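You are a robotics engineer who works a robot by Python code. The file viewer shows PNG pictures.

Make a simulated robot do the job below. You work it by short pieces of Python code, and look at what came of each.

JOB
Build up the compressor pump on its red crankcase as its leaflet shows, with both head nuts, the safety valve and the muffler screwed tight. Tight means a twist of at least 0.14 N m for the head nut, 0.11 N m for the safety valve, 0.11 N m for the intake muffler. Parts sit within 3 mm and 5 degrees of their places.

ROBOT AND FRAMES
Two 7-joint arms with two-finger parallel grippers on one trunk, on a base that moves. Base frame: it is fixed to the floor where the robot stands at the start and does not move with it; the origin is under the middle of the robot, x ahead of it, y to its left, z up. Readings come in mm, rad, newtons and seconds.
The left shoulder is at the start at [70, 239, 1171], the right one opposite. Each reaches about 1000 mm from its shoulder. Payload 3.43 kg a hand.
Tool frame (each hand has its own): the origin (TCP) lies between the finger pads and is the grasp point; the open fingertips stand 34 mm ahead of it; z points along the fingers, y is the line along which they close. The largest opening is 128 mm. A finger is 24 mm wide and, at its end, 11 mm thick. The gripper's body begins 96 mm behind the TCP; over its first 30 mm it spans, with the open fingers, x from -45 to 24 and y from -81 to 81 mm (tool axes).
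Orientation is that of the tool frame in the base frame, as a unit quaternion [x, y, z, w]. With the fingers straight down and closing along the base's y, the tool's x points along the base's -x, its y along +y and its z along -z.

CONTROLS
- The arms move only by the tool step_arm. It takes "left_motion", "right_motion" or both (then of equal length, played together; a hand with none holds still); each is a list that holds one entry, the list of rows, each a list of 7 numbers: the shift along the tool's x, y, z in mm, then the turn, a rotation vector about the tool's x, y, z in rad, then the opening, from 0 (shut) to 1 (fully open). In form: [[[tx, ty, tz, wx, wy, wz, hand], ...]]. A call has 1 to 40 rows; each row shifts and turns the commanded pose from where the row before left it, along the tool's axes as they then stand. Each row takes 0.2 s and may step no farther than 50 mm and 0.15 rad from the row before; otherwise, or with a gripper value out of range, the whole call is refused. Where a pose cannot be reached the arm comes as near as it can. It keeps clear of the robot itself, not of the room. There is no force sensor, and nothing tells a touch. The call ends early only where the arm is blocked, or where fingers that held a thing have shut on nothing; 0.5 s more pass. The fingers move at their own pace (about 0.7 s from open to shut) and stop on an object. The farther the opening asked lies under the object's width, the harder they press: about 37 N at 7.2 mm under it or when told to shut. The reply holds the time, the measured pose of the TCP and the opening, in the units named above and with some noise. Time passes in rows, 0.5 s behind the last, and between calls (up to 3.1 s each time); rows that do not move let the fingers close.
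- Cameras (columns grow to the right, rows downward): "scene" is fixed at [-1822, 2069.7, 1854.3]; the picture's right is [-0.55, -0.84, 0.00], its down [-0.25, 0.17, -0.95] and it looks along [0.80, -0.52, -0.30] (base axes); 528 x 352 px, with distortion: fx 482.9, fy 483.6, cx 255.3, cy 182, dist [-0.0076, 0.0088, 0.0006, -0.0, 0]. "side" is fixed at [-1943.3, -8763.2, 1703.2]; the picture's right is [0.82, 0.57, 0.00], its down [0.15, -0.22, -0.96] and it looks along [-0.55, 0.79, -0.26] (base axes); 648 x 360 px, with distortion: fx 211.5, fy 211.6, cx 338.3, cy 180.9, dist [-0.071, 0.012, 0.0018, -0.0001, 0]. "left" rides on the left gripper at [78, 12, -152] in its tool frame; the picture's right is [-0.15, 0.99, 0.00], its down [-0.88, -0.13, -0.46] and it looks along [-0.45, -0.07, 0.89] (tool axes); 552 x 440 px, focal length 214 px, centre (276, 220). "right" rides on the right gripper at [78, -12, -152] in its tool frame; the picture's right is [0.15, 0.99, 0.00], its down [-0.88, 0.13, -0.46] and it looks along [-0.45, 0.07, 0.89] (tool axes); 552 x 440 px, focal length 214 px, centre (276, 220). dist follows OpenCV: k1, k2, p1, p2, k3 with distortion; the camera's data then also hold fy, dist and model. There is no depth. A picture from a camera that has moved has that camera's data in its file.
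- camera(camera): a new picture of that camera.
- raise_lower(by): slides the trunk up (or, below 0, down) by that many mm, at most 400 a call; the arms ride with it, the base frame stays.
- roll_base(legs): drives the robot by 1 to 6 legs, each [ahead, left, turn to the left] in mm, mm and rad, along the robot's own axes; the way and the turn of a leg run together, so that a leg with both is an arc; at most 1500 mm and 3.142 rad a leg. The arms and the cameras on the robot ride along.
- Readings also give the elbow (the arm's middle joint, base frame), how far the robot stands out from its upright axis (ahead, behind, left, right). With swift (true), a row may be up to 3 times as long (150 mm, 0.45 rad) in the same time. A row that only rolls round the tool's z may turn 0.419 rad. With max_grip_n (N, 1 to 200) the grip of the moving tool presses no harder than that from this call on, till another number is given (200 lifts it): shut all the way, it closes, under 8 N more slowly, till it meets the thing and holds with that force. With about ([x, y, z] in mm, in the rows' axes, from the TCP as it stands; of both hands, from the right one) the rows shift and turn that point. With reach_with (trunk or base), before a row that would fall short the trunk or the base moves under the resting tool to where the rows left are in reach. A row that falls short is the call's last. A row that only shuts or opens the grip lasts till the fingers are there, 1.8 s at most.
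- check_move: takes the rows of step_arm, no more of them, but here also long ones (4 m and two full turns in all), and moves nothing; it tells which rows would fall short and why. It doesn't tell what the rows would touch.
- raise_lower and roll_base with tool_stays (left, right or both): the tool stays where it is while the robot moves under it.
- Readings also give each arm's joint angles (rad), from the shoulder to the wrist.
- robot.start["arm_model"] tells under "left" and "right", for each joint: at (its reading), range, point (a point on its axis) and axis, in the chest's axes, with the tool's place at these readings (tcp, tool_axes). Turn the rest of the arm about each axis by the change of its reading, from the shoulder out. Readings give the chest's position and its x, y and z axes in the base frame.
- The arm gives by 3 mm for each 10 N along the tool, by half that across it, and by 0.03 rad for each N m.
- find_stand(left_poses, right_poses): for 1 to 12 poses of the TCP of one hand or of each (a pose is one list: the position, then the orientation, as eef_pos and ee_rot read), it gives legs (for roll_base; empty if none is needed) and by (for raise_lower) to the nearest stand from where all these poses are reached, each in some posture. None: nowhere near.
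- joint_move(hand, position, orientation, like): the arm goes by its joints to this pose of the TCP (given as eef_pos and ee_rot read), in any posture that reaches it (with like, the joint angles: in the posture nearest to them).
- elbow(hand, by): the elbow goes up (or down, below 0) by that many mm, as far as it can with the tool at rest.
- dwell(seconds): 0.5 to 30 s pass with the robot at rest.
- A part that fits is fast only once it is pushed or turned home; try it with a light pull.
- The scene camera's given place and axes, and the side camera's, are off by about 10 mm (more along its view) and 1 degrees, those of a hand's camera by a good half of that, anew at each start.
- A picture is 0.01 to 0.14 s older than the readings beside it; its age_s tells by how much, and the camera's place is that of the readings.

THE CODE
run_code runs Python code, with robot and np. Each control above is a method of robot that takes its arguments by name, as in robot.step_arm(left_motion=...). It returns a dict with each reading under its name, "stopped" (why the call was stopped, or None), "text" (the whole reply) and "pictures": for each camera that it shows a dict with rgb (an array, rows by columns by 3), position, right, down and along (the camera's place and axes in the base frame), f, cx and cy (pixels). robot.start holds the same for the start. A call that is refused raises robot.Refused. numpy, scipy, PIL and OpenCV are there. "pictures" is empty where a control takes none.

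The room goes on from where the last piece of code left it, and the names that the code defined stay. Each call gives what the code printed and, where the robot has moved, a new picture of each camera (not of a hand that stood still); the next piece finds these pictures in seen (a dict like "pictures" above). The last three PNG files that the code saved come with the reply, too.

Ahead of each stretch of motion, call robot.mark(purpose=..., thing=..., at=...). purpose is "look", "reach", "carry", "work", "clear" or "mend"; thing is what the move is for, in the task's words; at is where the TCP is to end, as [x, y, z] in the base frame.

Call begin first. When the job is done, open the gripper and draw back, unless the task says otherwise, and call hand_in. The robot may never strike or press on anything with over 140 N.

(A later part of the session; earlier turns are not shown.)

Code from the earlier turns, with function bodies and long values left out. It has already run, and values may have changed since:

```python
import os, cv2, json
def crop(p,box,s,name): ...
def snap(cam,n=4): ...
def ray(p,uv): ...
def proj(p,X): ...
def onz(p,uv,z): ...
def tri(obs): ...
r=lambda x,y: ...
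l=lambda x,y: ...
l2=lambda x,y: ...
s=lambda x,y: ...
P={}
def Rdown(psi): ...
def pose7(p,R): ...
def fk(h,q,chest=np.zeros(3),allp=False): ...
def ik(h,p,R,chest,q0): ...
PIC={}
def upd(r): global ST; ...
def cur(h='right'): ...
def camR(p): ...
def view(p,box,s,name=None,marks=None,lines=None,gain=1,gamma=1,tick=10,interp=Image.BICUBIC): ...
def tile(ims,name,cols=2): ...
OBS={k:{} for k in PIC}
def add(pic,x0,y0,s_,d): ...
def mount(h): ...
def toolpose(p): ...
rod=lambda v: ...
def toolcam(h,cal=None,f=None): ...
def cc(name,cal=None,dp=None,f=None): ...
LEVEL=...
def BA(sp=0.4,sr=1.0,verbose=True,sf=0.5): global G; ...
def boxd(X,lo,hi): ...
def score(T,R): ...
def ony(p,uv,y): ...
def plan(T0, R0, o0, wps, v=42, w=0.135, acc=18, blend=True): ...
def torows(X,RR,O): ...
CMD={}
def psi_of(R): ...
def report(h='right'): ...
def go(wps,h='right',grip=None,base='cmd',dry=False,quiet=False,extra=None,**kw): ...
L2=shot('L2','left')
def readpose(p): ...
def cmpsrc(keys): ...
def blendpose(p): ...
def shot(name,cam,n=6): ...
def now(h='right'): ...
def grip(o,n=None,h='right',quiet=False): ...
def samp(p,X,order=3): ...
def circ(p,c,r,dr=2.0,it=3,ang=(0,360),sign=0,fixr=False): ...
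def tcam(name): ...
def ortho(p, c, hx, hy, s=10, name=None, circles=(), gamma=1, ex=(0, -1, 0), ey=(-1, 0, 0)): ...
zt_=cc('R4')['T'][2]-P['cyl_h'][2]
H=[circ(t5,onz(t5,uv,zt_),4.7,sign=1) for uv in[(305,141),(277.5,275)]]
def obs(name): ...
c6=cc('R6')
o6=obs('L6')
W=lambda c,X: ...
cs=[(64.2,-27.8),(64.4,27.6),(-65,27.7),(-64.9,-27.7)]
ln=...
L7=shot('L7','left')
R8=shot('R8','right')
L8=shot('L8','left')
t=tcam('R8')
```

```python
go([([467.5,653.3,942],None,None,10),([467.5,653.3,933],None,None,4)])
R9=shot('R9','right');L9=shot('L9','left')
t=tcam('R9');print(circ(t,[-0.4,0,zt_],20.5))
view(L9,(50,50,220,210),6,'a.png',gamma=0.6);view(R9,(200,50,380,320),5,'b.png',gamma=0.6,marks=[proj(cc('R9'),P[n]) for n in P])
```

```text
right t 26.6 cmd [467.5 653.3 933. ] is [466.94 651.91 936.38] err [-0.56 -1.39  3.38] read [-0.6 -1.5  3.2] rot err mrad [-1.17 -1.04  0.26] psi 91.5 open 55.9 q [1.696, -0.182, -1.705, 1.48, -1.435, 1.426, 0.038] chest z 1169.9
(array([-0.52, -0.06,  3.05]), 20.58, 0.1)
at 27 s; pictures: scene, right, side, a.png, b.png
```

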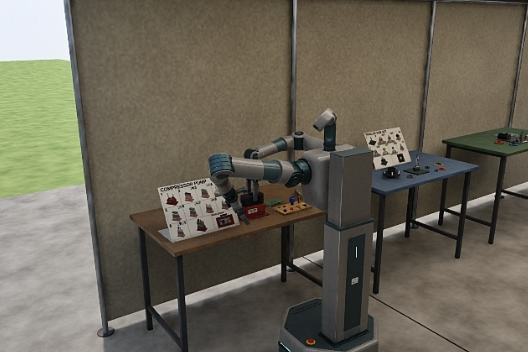

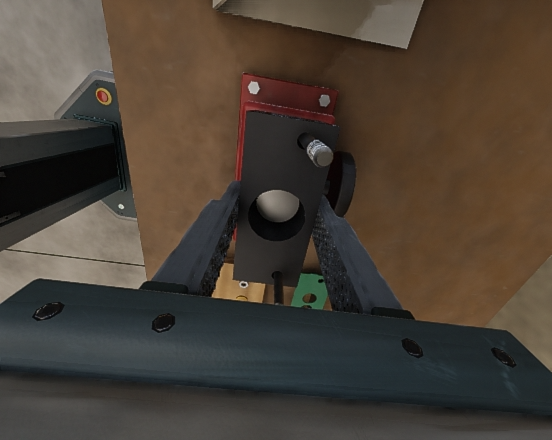

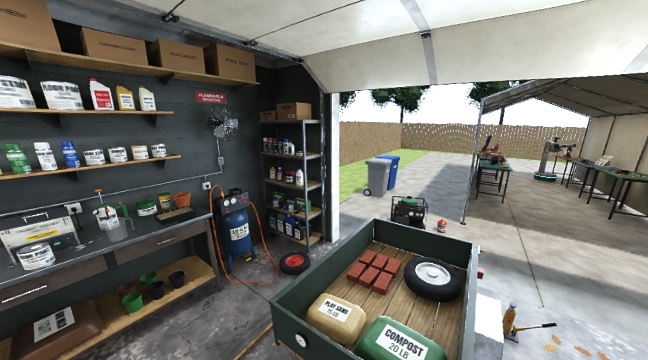

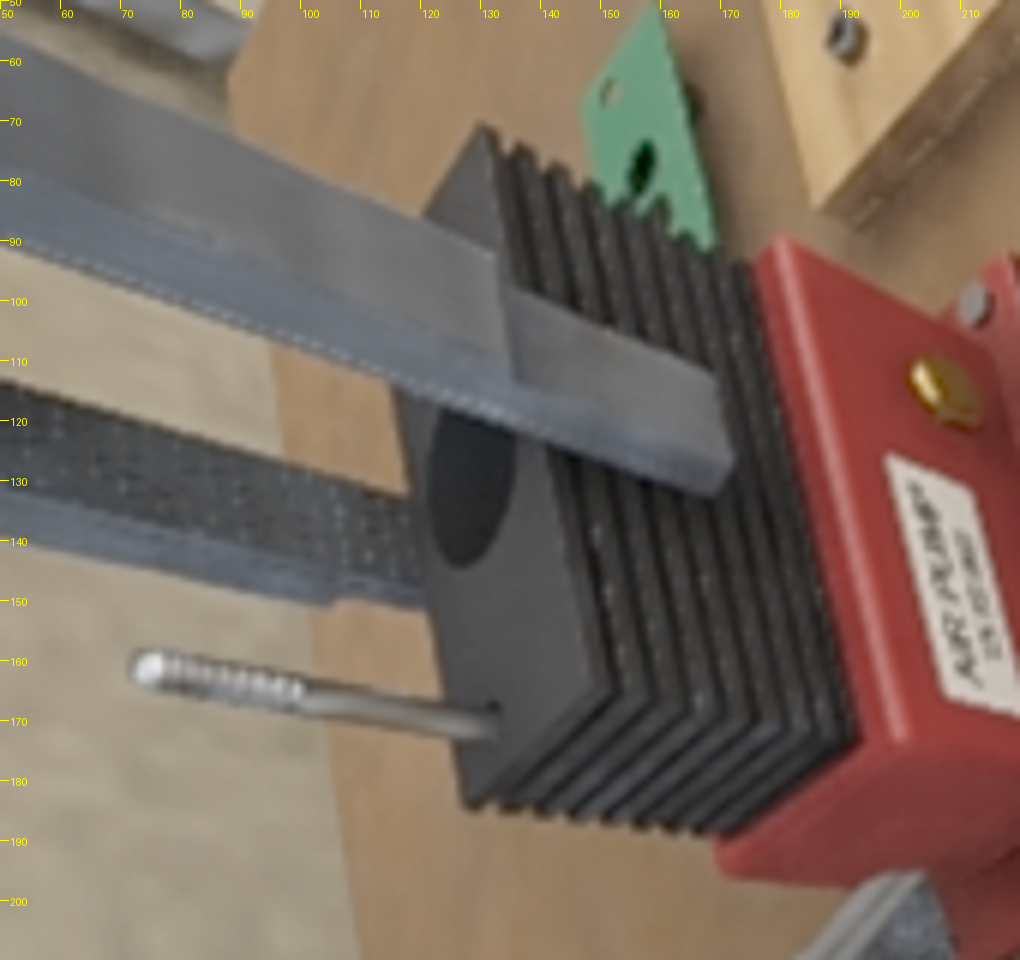

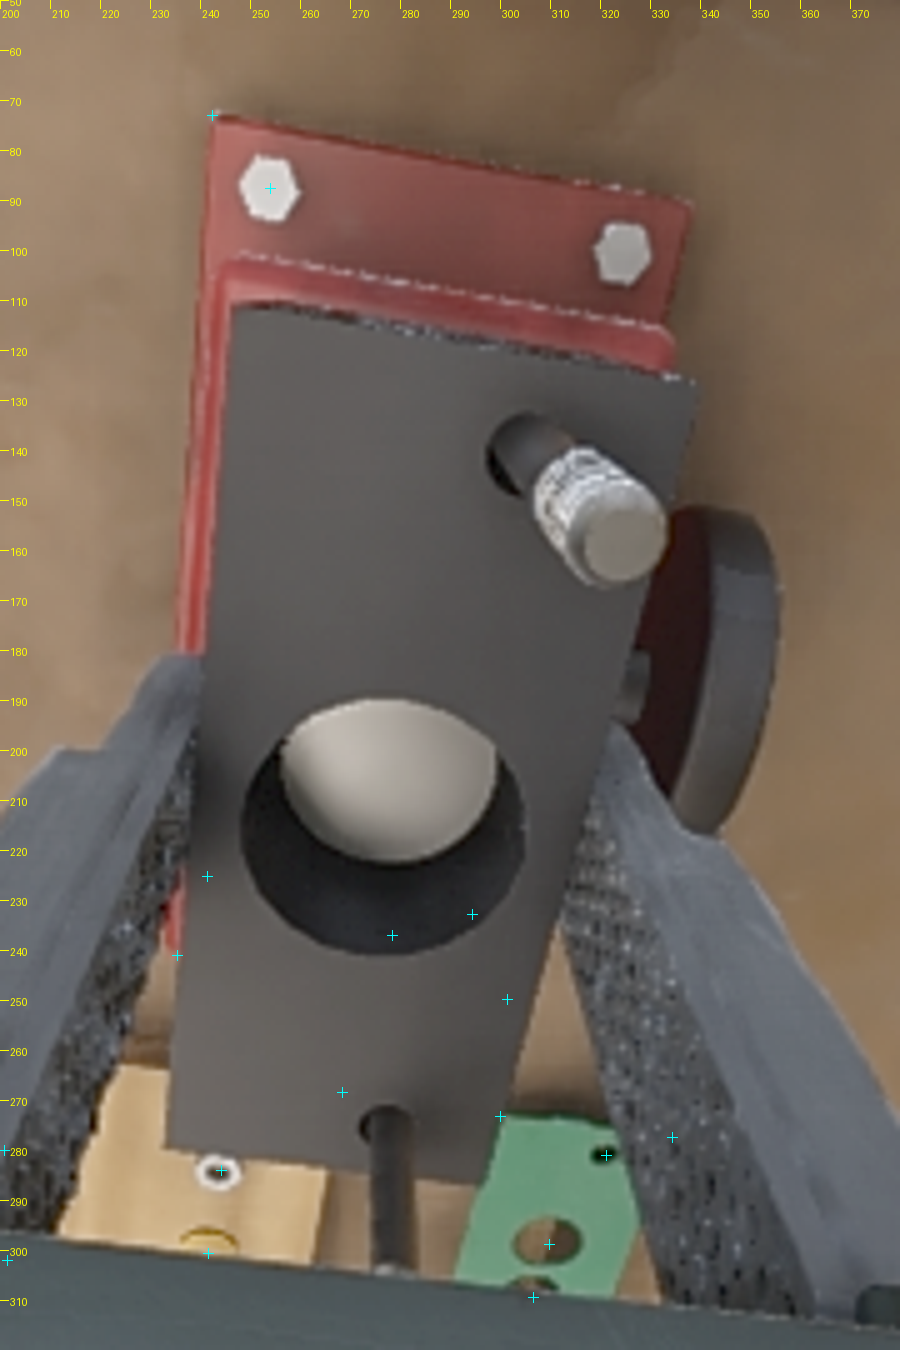

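```python
add('R8',200,40,4,dict(bolt3=(220,199.5),bolt4=(479,247.5),stud2_top=(449,440),gask_h=(470,923),gask_b=(428,989.5),gask_s=(416,1032),washer2=(171,998)))
add('R9',200,50,5,dict(bolt3=(269.5,188),bolt4=(623,253),stud2_top=(619,543),gask_h=(605,1154.5),gask_b=(547,1241.5),nut2=(219,1173)))
OBS['L2']['stud2_top']=np.array([50+135/6,50+667/6]);LEVEL[2].append('bolt4');LEVEL.append(['stud_top','stud2_top'])
BA(sp=0.7,sr=1.5,verbose=['stud','vp','bolt']);cmpsrc(['R6','R8','R9'])
d=P['vp_h1']-P['vp_h2'];ps=np.degrees(np.arctan2(d[1],d[0]))%360;c=(P['vp_h1']+P['vp_h2'])/2-9*Rdown(ps)[:,1];print(c,ps)
robot.mark(purpose='clear',thing='cylinder',at=[467,653,1040])
grip(0.6,quiet=True)
go([([467,653,1040],None,None)],quiet=True)
robot.mark(purpose='reach',thing='valve plate',at=[float(c[0]),float(c[1]),834])
go([([455,560,1045],Rdown(107),None),([c[0]+8,c[1]+45,935],Rdown(175),None),([c[0],c[1],875],Rdown(ps),None)])
R10=shot('R10','right');L10=shot('L10','left')
view(R10,(60,0,552,320),3,'a.png',gamma=0.8,tick=20,marks=[proj(cc('R10'),P[n]) for n in P])
view(L10,(50,50,220,210),6,'b.png',gamma=0.6)
```

```text
cost 129.64213425209283 379
CAL {'left': array([ 3.51,  6.35, -4.12,  1.19, -0.49, -2.58]), 'right': array([-1.03,  0.33, 20.08, -4.31,  2.68, -6.32])} {'left': np.float64(214.37815199958442), 'right': np.float64(214.2757876474372)} sd [0.26 0.34 0.76 1.16 1.18 1.09 0.2  0.33 0.67 1.11 0.89 0.9  0.37 0.32] G [  22.08 -102.75   29.56   53.92   33.74   11.62]
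L0 [ 0.54 -0.17  0.55 -1.13  0.35  0.15] rms 0.17 []
R0 [-0.02  0.22  0.55 -0.15  0.58 -0.74] rms 0.24 [('head_c', array([ 0.9, -0.2])), ('stud_top', array([-0.1, -0.8])), ('head_c4', array([-0.3,  0.7]))]
L1 [ 0.04  0.09 -0.17  1.57  0.6   0.35] rms 0.23 [('head_c2', array([-1. , -0.5]))]
R1 [-0.01 -0.36 -0.34 -1.15 -0.94  0.44] rms 0.22 [('cc_top2', array([ 0.9, -0. ])), ('gask_c4', array([-0.9,  0.1]))]
R2 [-0.52  0.06 -0.29 -0.05  1.   -0.07] rms 0.12 []
L2 [-0.73  0.3  -0.71  0.05 -1.51  0.69] rms 0.22 [('head_c', array([-0.2,  0.8]))]
R3 [-1.27  0.65  0.16  1.12  0.04 -0.34] rms 0.09 []
R4 [ 0.22 -0.71  0.27  0.15 -0.23 -0.27] rms 0.11 []
R6 [ 0.31 -0.35  0.08  0.36 -0.7   0.45] rms 0.12 []
R8 [ 0.89  0.13 -0.23 -0.69  0.15 -0.36] rms 0.10 []
R9 [ 0.18  0.1   0.12 -0.38 -0.32  0.43] rms 0.19 []
vp_h1 [326.16 129.8  808.31] [0.61 0.64 0.93]
vp_big [367.1  121.73 808.31] [0.64 0.64 0.93]
vp_small [393.09 122.51 808.31] [0.63 0.64 0.93]
vp_h2 [433.86 132.89 808.31] [0.64 0.64 0.93]
vp_c1 [316.8   92.61 808.3 ] [0.65 0.68 0.93]
vp_c2 [314.55 149.88 808.29] [0.61 0.7  0.93]
vp_c3 [444.34 152.53 808.32] [0.65 0.7  0.93]
vp_c4 [446.46  97.13 808.31] [0.68 0.68 0.93]
bolt1 [432.5  568.6  809.41] [0.47 0.47 0.76]
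bolt2 [507.94 569.98 809.39] [0.43 0.52 0.76]
bolt3 [427.9  734.39 809.45] [0.43 0.4  0.76]
stud_base [478.39 599.28 875.32] [0.44 0.42 0.78]
stud_top [476.26 598.55 987.18] [0.51 0.46 0.75]
stud2_top [475.15 706.36 987.27] [0.45 0.39 0.76]
bolt4 [503.81 736.27 809.42] [0.46 0.41 0.76]
R6 cam [ 0.81  1.28 -0.3  -0.19 -0.37 -1.54] read [-0.68  0.04 -0.   -0.43  1.15  0.02] fk [-2.1  -1.82  0.37  0.96 -1.46 -0.35] cmd [ 0.12  0.44 -0.4   2.36  4.02 -2.08]
R8 cam [-0.66  0.9  -0.67  0.82 -0.18  0.61] read [-0.97 -0.47  0.53  0.64 -0.13  0.25] fk [-2.79 -2.72 -0.59 -0.31 -2.96  1.29] cmd [-0.17  0.33 -1.27  3.43  2.73 -1.86]
R9 cam [-0.08  0.22  0.4   0.91  1.24 -1.39] read [-0.22 -0.2  -0.3   0.15 -0.07 -0.02] fk [-3.44 -1.65  1.23  1.94 -0.81  1.94] cmd [ 0.38  1.3  -3.5   1.55  1.37 -0.69]
[380.27 122.35 808.31] 181.64645979759337
right t 32.9 cmd [380.27 122.35 875.  ] is [379.18 120.88 875.7 ] err [-1.09 -1.47  0.7 ] read [-0.97 -1.65  0.6 ] rot err mrad [-1.11 -3.35  0.62] psi -178.3 open 77.0 q [1.515, 1.192, -1.705, 2.391, -1.728, 1.457, -1.969] chest z 1169.4
at 33 s; pictures: scene, right, side, a.png, b.png
```

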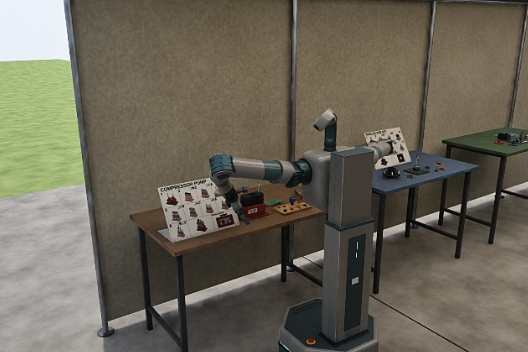

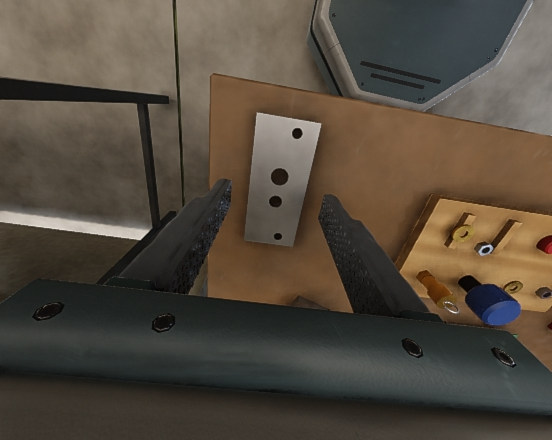

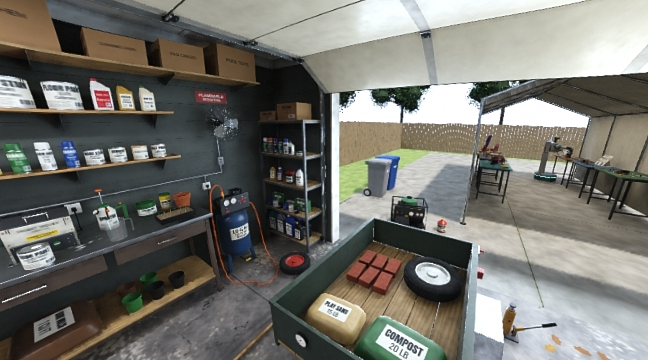

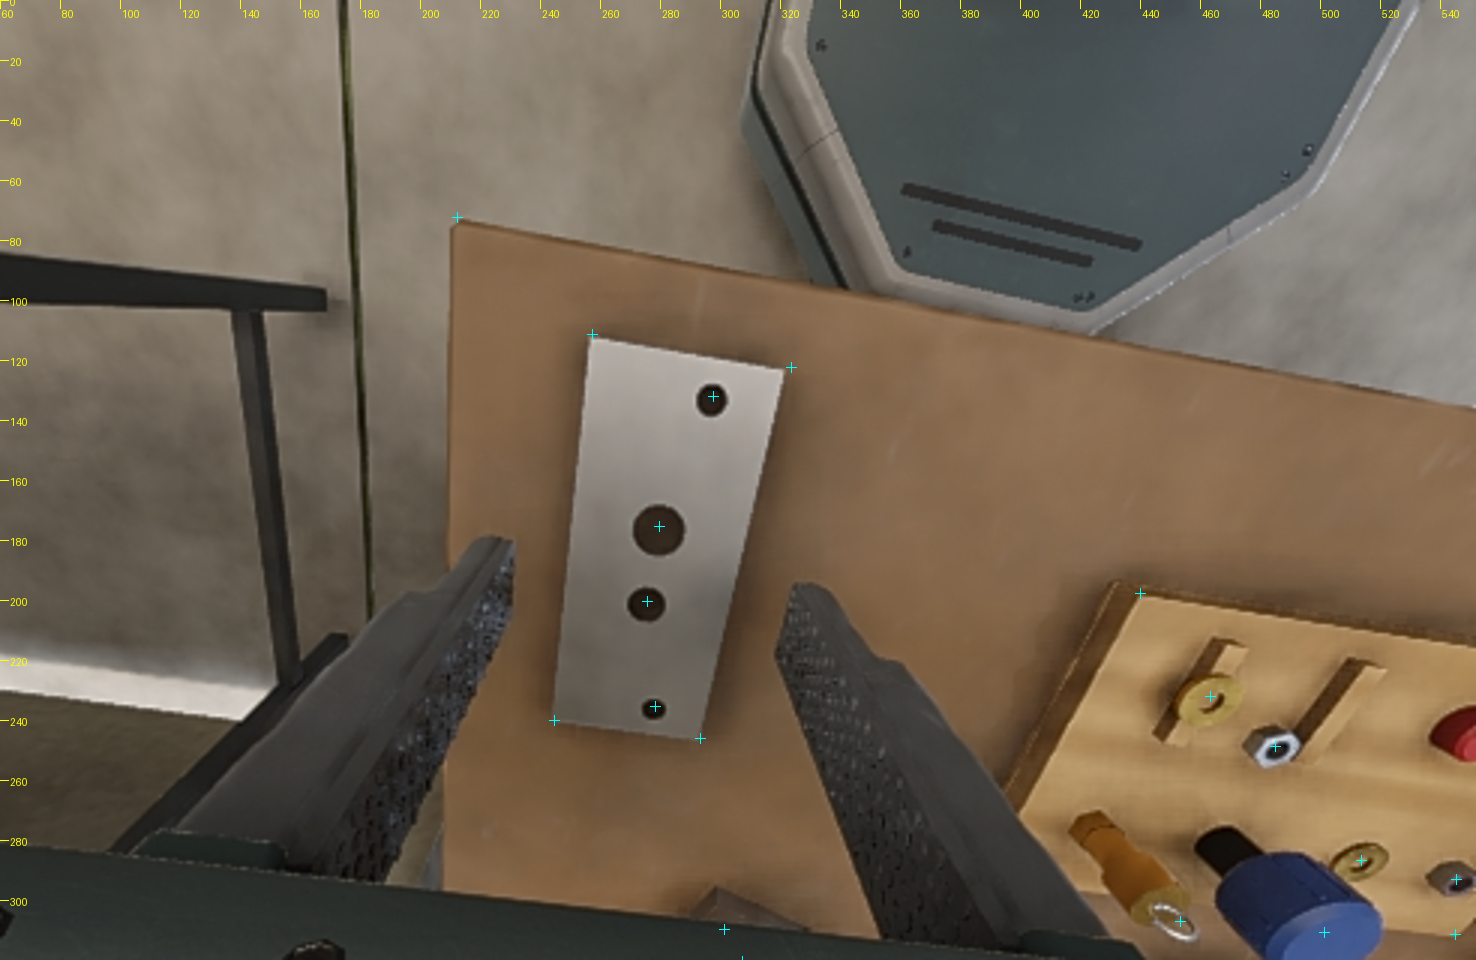

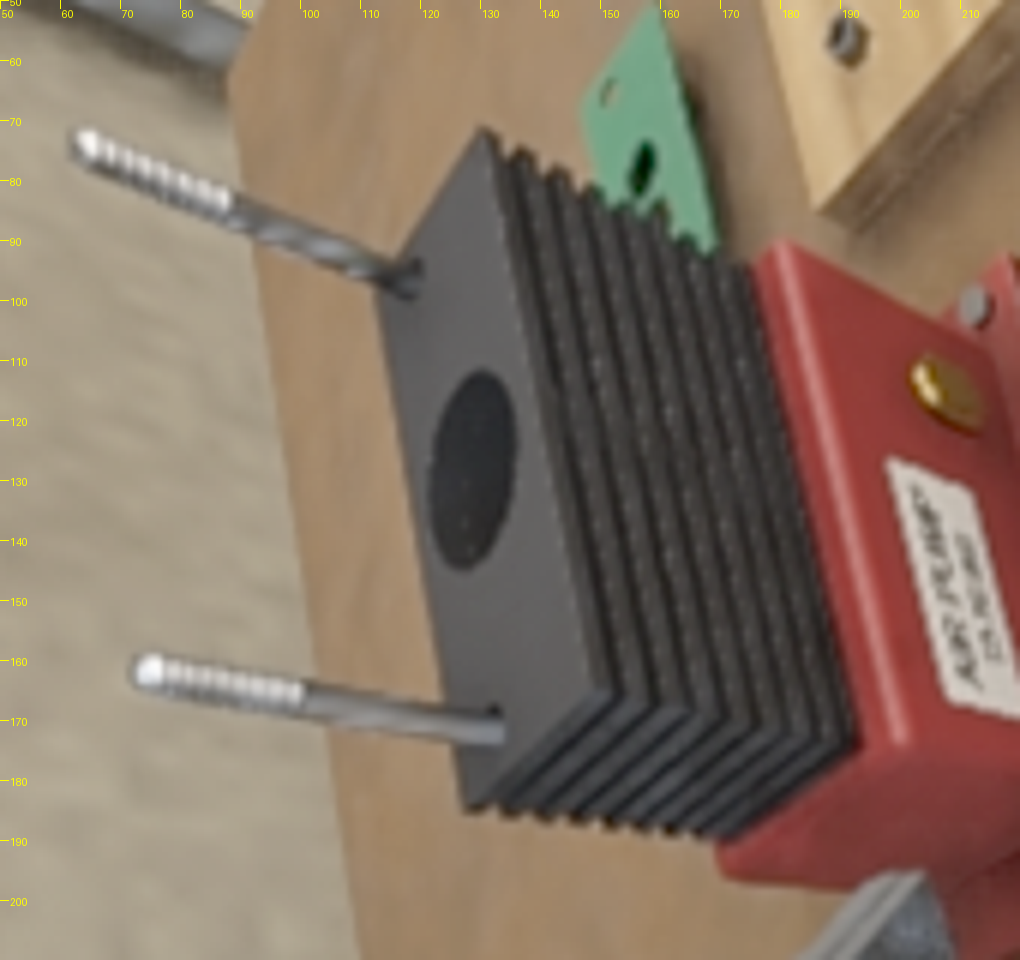

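```python
add('R10',60,0,3,dict(vp_h1=(712,400),vp_big=(659,531),vp_small=(646.5,605),vp_h2=(654,709),vp_c1=(591,337),vp_c3=(699,740),vp_c4=(553,722),tray1=(1141,595),washer1=(1211,699),nut1=(1277,749.5),washer2=(1361,860.5),nut2=(1459,882)))
OBS['R10'].pop('nut2')
BA(sp=0.7,sr=1.5,verbose=['vp','tray','washer','nut'])
d=P['vp_h1']-P['vp_h2'];ps=np.degrees(np.arctan2(d[1],d[0]))%360;c=(P['vp_h1']+P['vp_h2'])/2-9*Rdown(ps)[:,1]
off=cc('R10')['T']-CMD['right'][0];print(c,ps,off)
tg=np.r_[c[:2],c[2]+25.8]-off
robot.mark(purpose='reach',thing='valve plate',at=list(map(float,tg)))
go([(tg+[0,0,10],Rdown(ps),0.55,20),(tg,None,None,8)])
R11=shot('R11','right');t=tcam('R11');hs=[circ(t,[x,9,25.8],4.75,sign=1,dr=3) for x in(53.9,-53.9)];print(hs)
if max(h[2] for h in hs)<0.2: grip(0.34,25)
R12=shot('R12','right');t=tcam('R12');print([circ(t,[x,9,25.8],4.75,sign=1,dr=3) for x in(53.9,-53.9)])
```

```text
cost 135.41230007206067 401
CAL {'left': array([ 3.5 ,  6.29, -4.13,  1.04, -0.46, -2.88]), 'right': array([-1.05,  0.25, 20.09, -4.75,  2.81, -6.46])} {'left': np.float64(214.39767345567986), 'right': np.float64(214.28188648589116)} sd [0.26 0.33 0.76 1.15 1.18 1.06 0.19 0.32 0.66 1.06 0.86 0.85 0.37 0.32] G [  22.11 -102.7    29.58   53.95   33.76   11.62]
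L0 [ 0.62 -0.2   0.53 -1.17  0.23  0.31] rms 0.17 []
R0 [ 0.13  0.21  0.6  -0.31  0.58 -0.5 ] rms 0.25 [('head_c', array([ 0.9, -0.2])), ('stud_top', array([-0.1, -0.8])), ('head_c4', array([-0.3,  0.7]))]
L1 [ 0.04  0.06 -0.15  1.48  0.77  0.41] rms 0.23 [('head_c2', array([-1. , -0.5]))]
R1 [ 0.02 -0.39 -0.38 -1.41 -0.86  0.65] rms 0.22 [('cc_top2', array([ 0.9, -0. ])), ('gask_c4', array([-0.9,  0. ]))]
R2 [-0.43  0.08 -0.17 -0.04  1.05  0.05] rms 0.12 []
L2 [-0.73  0.24 -0.68 -0.01 -1.62  0.65] rms 0.21 [('head_c', array([-0.3,  0.8]))]
R3 [-1.14  0.67  0.29  1.13  0.09 -0.25] rms 0.09 []
R4 [ 0.35 -0.71  0.38  0.06 -0.28 -0.03] rms 0.11 []
R6 [ 0.33 -0.31  0.15  0.27 -0.68  0.56] rms 0.12 []
R8 [ 0.9   0.11 -0.27 -0.61  0.08 -0.34] rms 0.11 []
R9 [ 0.21  0.07  0.12 -0.33 -0.37  0.51] rms 0.18 []
R10 [-0.53  0.11 -0.42  0.37 -0.25 -1.1 ] rms 0.11 []
vp_h1 [326.66 129.64 808.29] [0.5  0.48 0.83]
vp_big [367.75 121.76 808.29] [0.52 0.48 0.83]
vp_small [393.67 122.49 808.29] [0.52 0.48 0.83]
vp_h2 [434.13 132.79 808.28] [0.54 0.48 0.83]
vp_c1 [316.93  92.56 808.27] [0.52 0.51 0.83]
vp_c2 [314.84 149.8  808.27] [0.57 0.64 0.83]
vp_c3 [444.62 152.19 808.28] [0.55 0.48 0.83]
vp_c4 [446.69  96.89 808.27] [0.57 0.51 0.83]
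tray1 [358.67 280.17 813.8 ] [0.44 0.43 0.71]
tray2 [352.04 500.03 813.77] [0.44 0.44 0.71]
tray3 [481.66 503.12 813.8 ] [0.39 0.4  0.71]
washer1 [386.83 315.93 822.5 ] [0.42 0.43 0.75]
nut1 [402.66 354.4  819.78] [0.43 0.43 0.75]
washer2 [448.77 428.67 815.43] [0.38 0.37 0.72]
nut2 [448.78 469.05 818.72] [0.43 0.46 0.79]
[380.66 122.22 808.28] 181.67860114348676 [-1.62 -1.35  0.28]
right t 34.2 cmd [382.27 123.57 833.8 ] is [381.82 122.95 834.  ] err [-0.46 -0.62  0.2 ] read [-0.37 -0.97 -0.2 ] rot err mrad [-1.67 -1.27  0.15] psi -178.3 open 71.1 q [1.426, 1.169, -1.737, 2.354, -1.829, 1.401, -1.963] chest z 1169.4
[(array([54.6 ,  7.92, 25.8 ]), 4.55, 0.07), (array([-52.69,   7.8 ,  25.8 ]), 4.51, 0.07)]
right t 35.1 cmd [382.27 123.57 833.8 ] is [382.44 122.74 833.81] err [ 0.17 -0.83  0.01] read [ 0.13 -1.17 -0.3 ] rot err mrad [-1.45  0.72 -1.1 ] psi -178.4 open 56.1 q [1.426, 1.168, -1.737, 2.351, -1.826, 1.401, -1.969] chest z 1169.4
[(array([55.  ,  8.91, 25.8 ]), 4.55, 0.06), (array([-52.5 ,   9.06,  25.8 ]), 4.53, 0.07)]
at 35 s; pictures: scene, right, side
```

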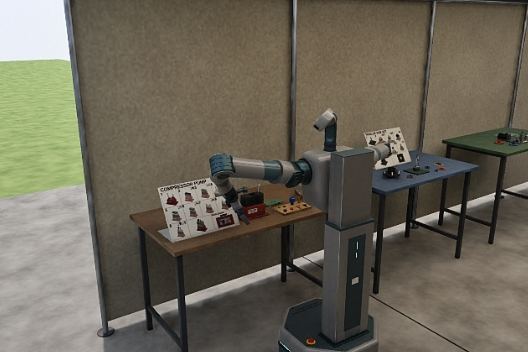

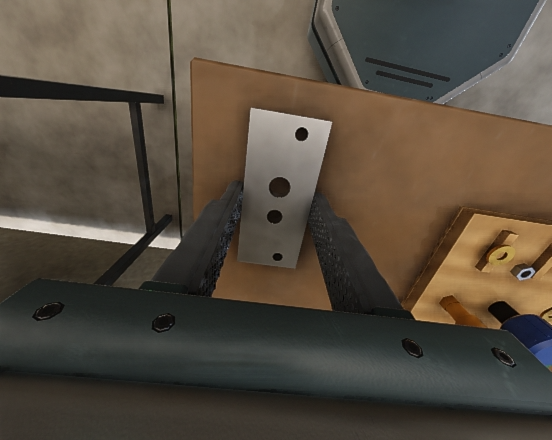

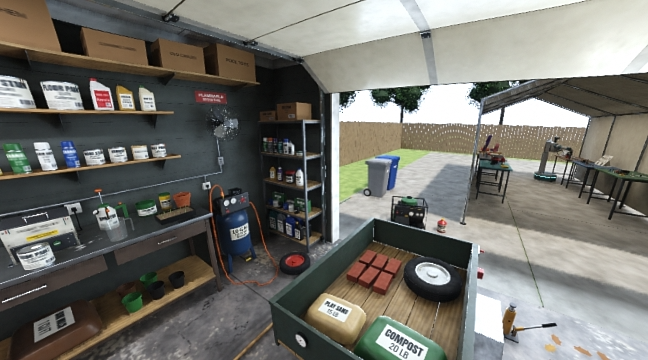

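```python
robot.mark(purpose='carry',thing='valve plate',at=[467.5,651.6,969])
T=CMD['right'][0]
go([(T+[0,0,35],None,None,25),([400,220,960],Rdown(160),None),([450,500,1048],Rdown(110),None),([467,645,1044],Rdown(92),None),([467.5,651.6,1031],Rdown(91.3),None,15)])
def gray(a): return cv2.cvtColor(np.asarray(a),cv2.COLOR_RGB2GRAY).astype(np.float32)
def obs(name):
    p=PIC[name]
    if 'oc' not in p:
        c=dict(cc('L2'));g0=gray(L2['rgb']);g1=gray(p['rgb']);sh_=[]
        for (x0,y0,x1,y1) in[(196,120,228,175),(205,88,226,122),(225,175,252,200)]:
            w=np.array([[1,0,x0],[0,1,y0]],np.float32)
            try:
                cc_,w=cv2.findTransformECC(g0[y0:y1,x0:x1],g1,w,cv2.MOTION_TRANSLATION,(3,50,1e-5),None,1)
                if cc_>0.8: sh_.append(w[:,2]-[x0,y0])
            except Exception as e: pass
        p['oc']=np.median(sh_,0) if sh_ else np.zeros(2);print('observer shift',p['oc'],len(sh_))
    c=dict(cc('L2'));c['rgb']=p['rgb'];c['cx']+=p['oc'][0];c['cy']+=p['oc'][1];return c
R13=shot('R13','right');L13=shot('L13','left')
def platecheck(rn,ln_,z,th,r=4.55,x0=0,zb=933):
    t=tcam(rn);hs=[circ(t,[x+x0,9,z],r,sign=0,dr=1.8) for x in(53.9,-53.9)];print(hs)
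    c=cc(rn);o=obs(ln_);m=(hs[0][0]+hs[1][0])/2
    cs=[(m[0]+a*64.7,b*27.75) for a,b in[(1,-1),(1,1),(-1,1),(-1,-1)]]
    ax=[np.array([W(c,h[0]),np.r_[W(c,h[0]+[0,0,th])[:2],zb]]) for h in hs];print('holes',[W(c,h[0]+[0,0,th]) for h in hs])
    box=[W(c,[(x,y,zz) for x,y in cs+cs[:1]]) for zz in(z,z+th)]
    view(o,(20,10,150,195),7,'a.png',gamma=0.7,lines=[proj(o,a) for a in ax+box])
    view(c,(215,65,355,305),6,'b.png',gamma=0.7,lines=[proj(c,a) for a in ax+box[:1]],marks=[proj(c,P[n]) for n in['bolt3','bolt4','stud2_top','stud_top','gask_h','gask_b','gask_s','gask_h2','nut2','washer2']])
    return hs
hs=platecheck('R13','L13',26.1,10,x0=1.2)
```

```text
right t 39.9 cmd [ 467.5  651.6 1031. ] is [ 467.24  650.2  1031.87] err [-0.26 -1.4   0.87] read [-0.2 -1.6  0.7] rot err mrad [ 0.32 -0.3  -0.82] psi 91.3 open 56.1 q [1.831, -0.168, -1.6, 1.457, -1.312, 1.527, 0.017] chest z 1169.9
[(array([54.91,  8.97, 26.1 ]), 4.58, 0.06), (array([-52.73,   9.08,  26.1 ]), 4.49, 0.09)]
observer shift [-0.05  0.1 ] 3
holes [array([475.02, 705.31, 995.79]), array([477.48, 597.7 , 995.76])]
at 40 s; pictures: scene, right, side, a.png, b.png
```

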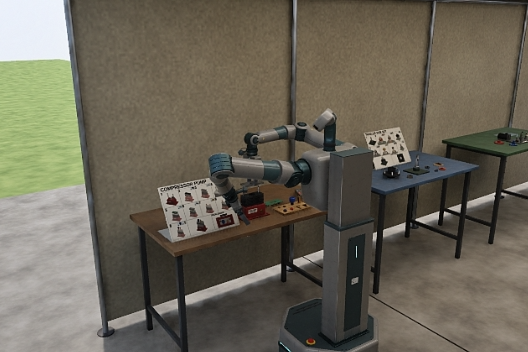

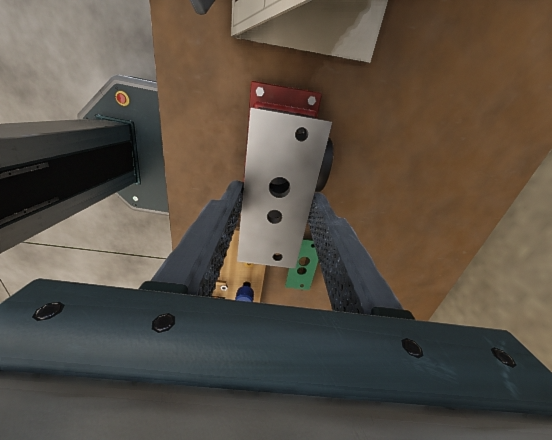

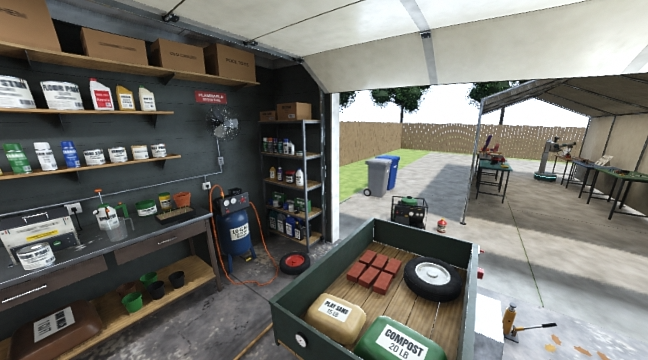

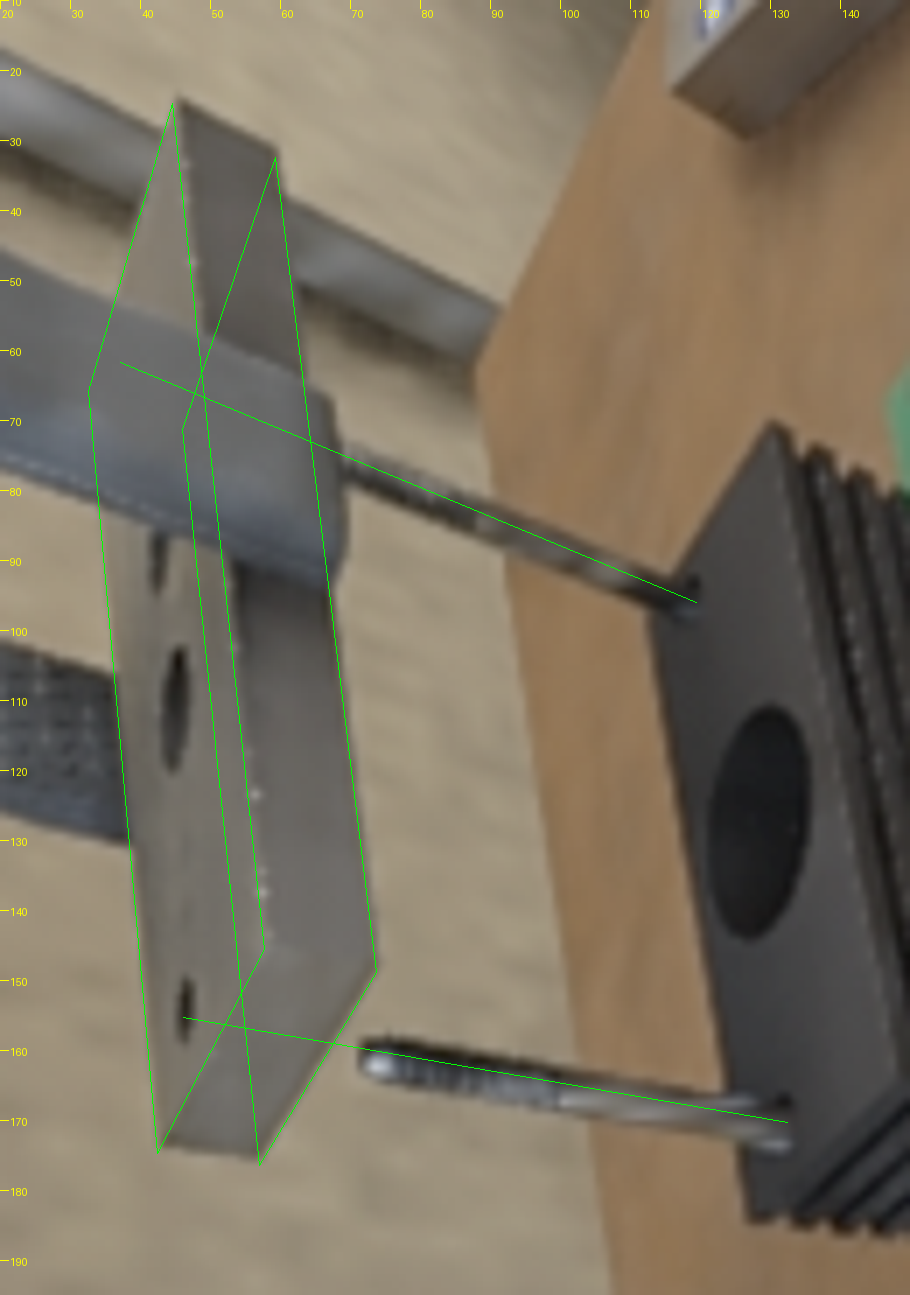

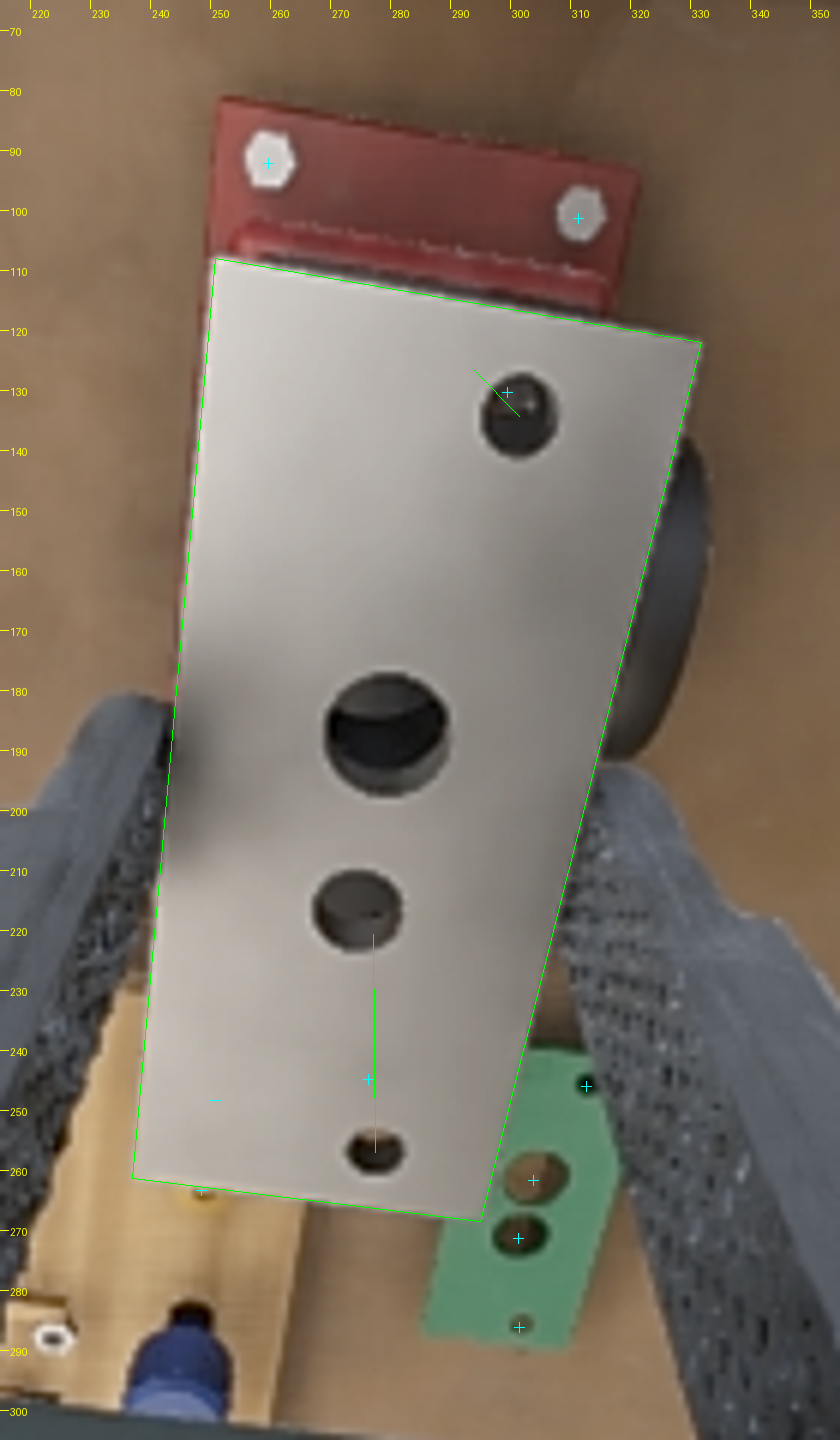

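```python
go([([467.8,653.2,1026.5],None,None,5),([467.8,653.2,1014],None,None,5)])
R14=shot('R14','right');t=tcam('R14');h2=circ(t,[14.1,0,26.1],7.6,sign=1);h1=circ(tcam('R13'),[14.1,0,26.1],7.6,sign=1);print(h1,h2)
if now()[0][2]<1017 and np.linalg.norm(h1[0]-h2[0])<0.5:
    go([([467.8,653.3,975],None,None,12),([467.8,653.3,966.5],None,None,4)])
R15=shot('R15','right');L15=shot('L15','left');print(circ(tcam('R15'),[14.1,0,26.1],7.6,sign=1))
view(L15,(50,40,220,210),6,'a.png',gamma=0.6);view(R15,(200,50,380,320),5,'b.png',gamma=0.6,marks=[proj(cc('R15'),P[n]) for n in P])
```

```text
right t 41.2 cmd [ 467.8  653.2 1014. ] is [ 468.69  652.38 1014.86] err [ 0.89 -0.82  0.86] read [ 1.  -1.4  0.8] rot err mrad [ 0.35  0.13 -0.7 ] psi 91.3 open 56.1 q [1.806, -0.173, -1.621, 1.456, -1.332, 1.508, 0.017] chest z 1169.9
(array([14.02,  0.04, 26.1 ]), 8.47, 0.05) (array([14.01,  0.04, 26.1 ]), 8.46, 0.09)
right t 42.8 cmd [467.8 653.3 966.5] is [467.89 651.41 970.05] err [ 0.09 -1.89  3.55] read [ 0.  -2.1  3.5] rot err mrad [-1.56  0.54 -3.04] psi 91.1 open 56.1 q [1.747, -0.176, -1.67, 1.473, -1.388, 1.459, 0.033] chest z 1170.1
(array([14.  ,  0.07, 26.1 ]), 8.44, 0.06)
at 43 s; pictures: scene, right, side, a.png, b.png
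```

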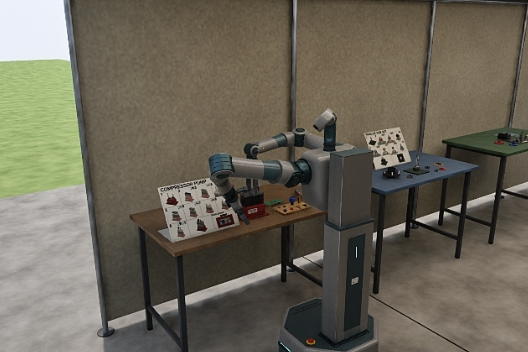

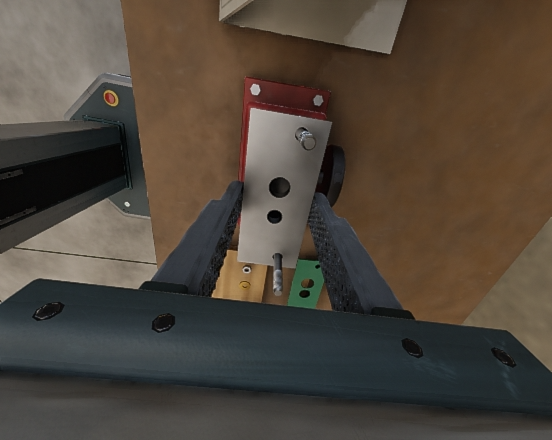

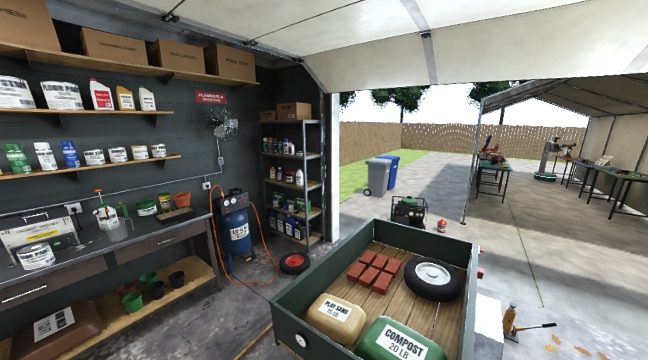

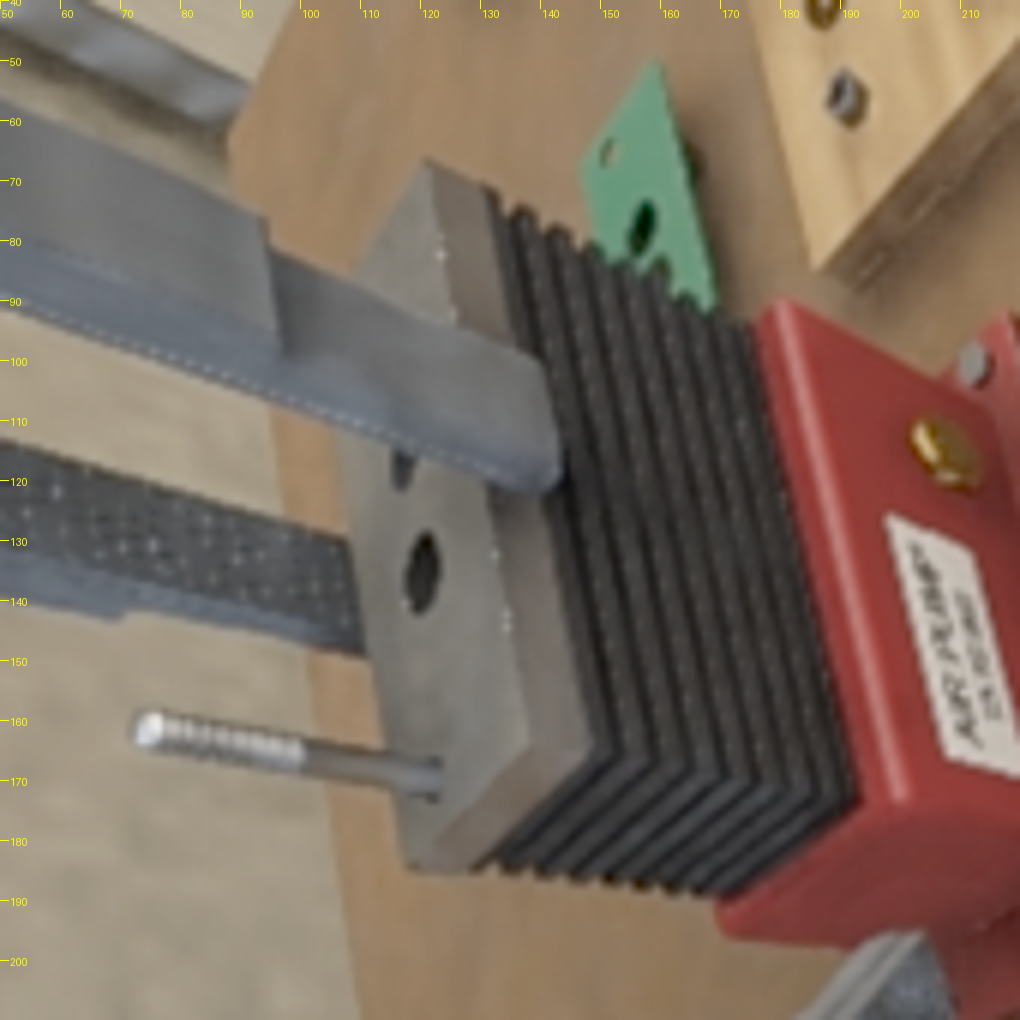

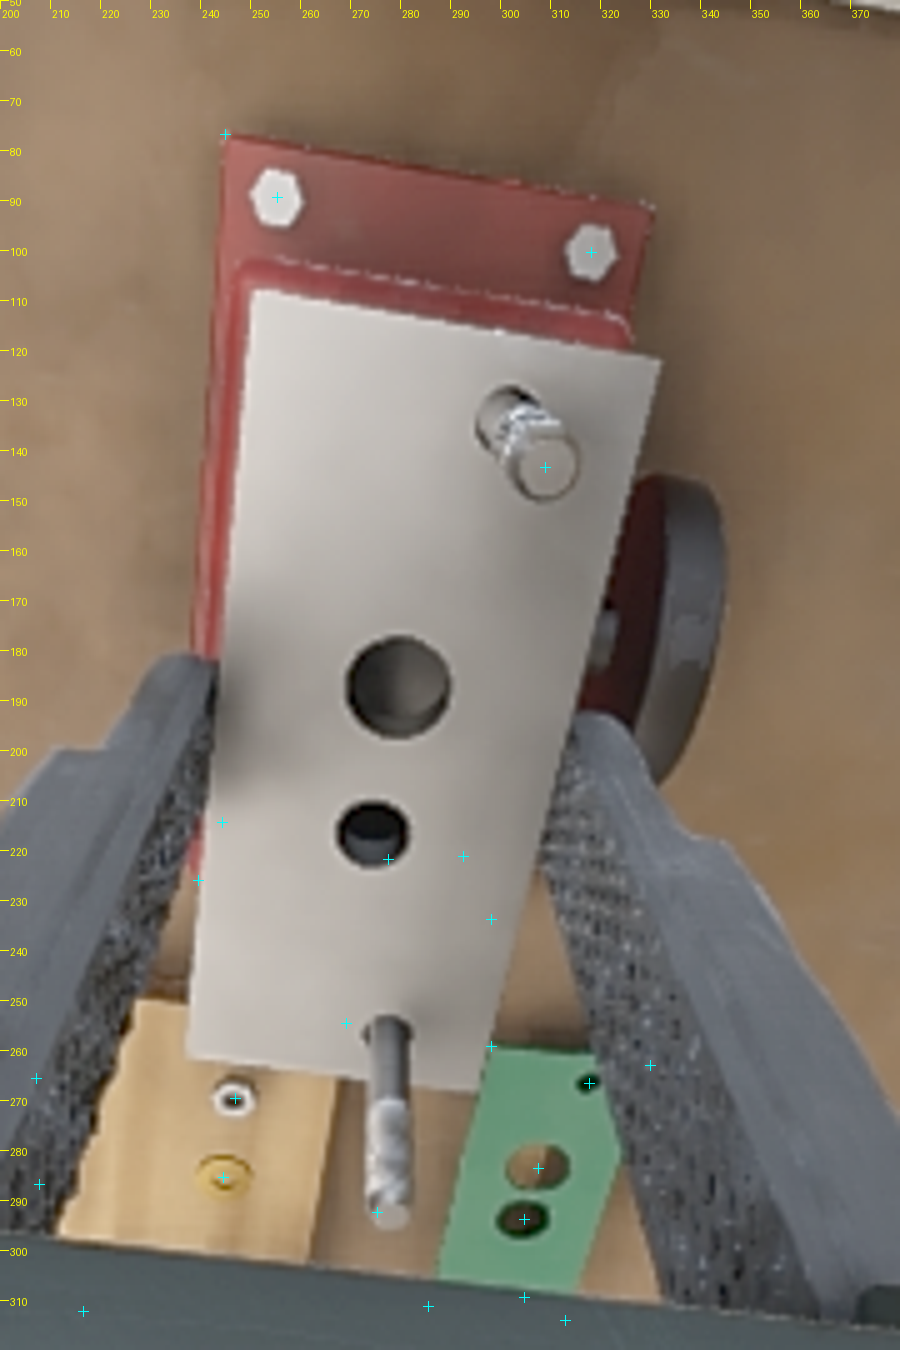

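```python
add('R15',200,50,5,dict(bolt3=(277,198),bolt4=(591,252.5),stud2_top=(546,467),stud_top=(390,1215),gask_h=(588,1083),gask_b=(537,1167.5),gask_s=(523,1219),washer2=(224,1174),nut2=(233,1101)))
for k in('R0','L0','R1'): OBS[k].pop('stud_top',None)
t=tcam('R15');hb=circ(t,[14.1,0,26.1],8.4,sign=1);hsm=circ(t,[-11.9,0,26.1],6.5,sign=1);print(hb,hsm)
OBS['R15']['port_b']=proj(t,hb[0]);OBS['R15']['port_s']=proj(t,hsm[0])
robot.mark(purpose='clear',thing='valve plate',at=[467,653,1035])
grip(0.52,quiet=True)
go([([467.5,652.5,1035],None,None)],quiet=True)
robot.mark(purpose='reach',thing='red valve',at=[384.5,420.5,849])
go([([435,610,1035],Rdown(97),0.45),([388,432,925],Rdown(112),0.33),([385,421,888],None,0.33)])
R16=shot('R16','right');L16=shot('L16','left')
o=obs('L16');a=circ(o,W(cc('R15'),hb[0]),8.45,sign=1,fixr=True);b=circ(o,W(cc('R15'),hsm[0]),hsm[1],sign=1,fixr=True);print(a,b,W(cc('R15'),[hb[0],hsm[0]]))
view(R16,(160,70,420,300),5.5,'a.png',gamma=0.8,marks=[proj(cc('R16'),P[n]) for n in P])
view(L16,(80,80,160,190),8,'b.png',gamma=0.6,marks=[proj(o,a[0]),proj(o,b[0])])
```

```text
(array([14.  ,  0.07, 26.1 ]), 8.44, 0.06) (array([-11.89,   0.04,  26.1 ]), 6.41, 0.06)
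right t 48.1 cmd [385. 421. 888.] is [387.22 419.18 890.34] err [ 2.22 -1.82  2.34] read [ 2.3 -1.8  2.1] rot err mrad [ 2.05 -0.91 -4.5 ] psi 111.7 open 42.0 q [1.637, 0.34, -1.782, 2.227, -1.642, 1.381, -0.07] chest z 1171.8
observer shift [0.01 0.31] 3
(array([468.17, 665.06, 943.93]), 8.45, 0.45) (array([467.68, 639.73, 943.97]), 6.41, 0.29) [[467.68 665.37 943.93]
 [468.15 639.48 943.97]]
at 48 s; pictures: scene, right, side, a.png, b.png
```

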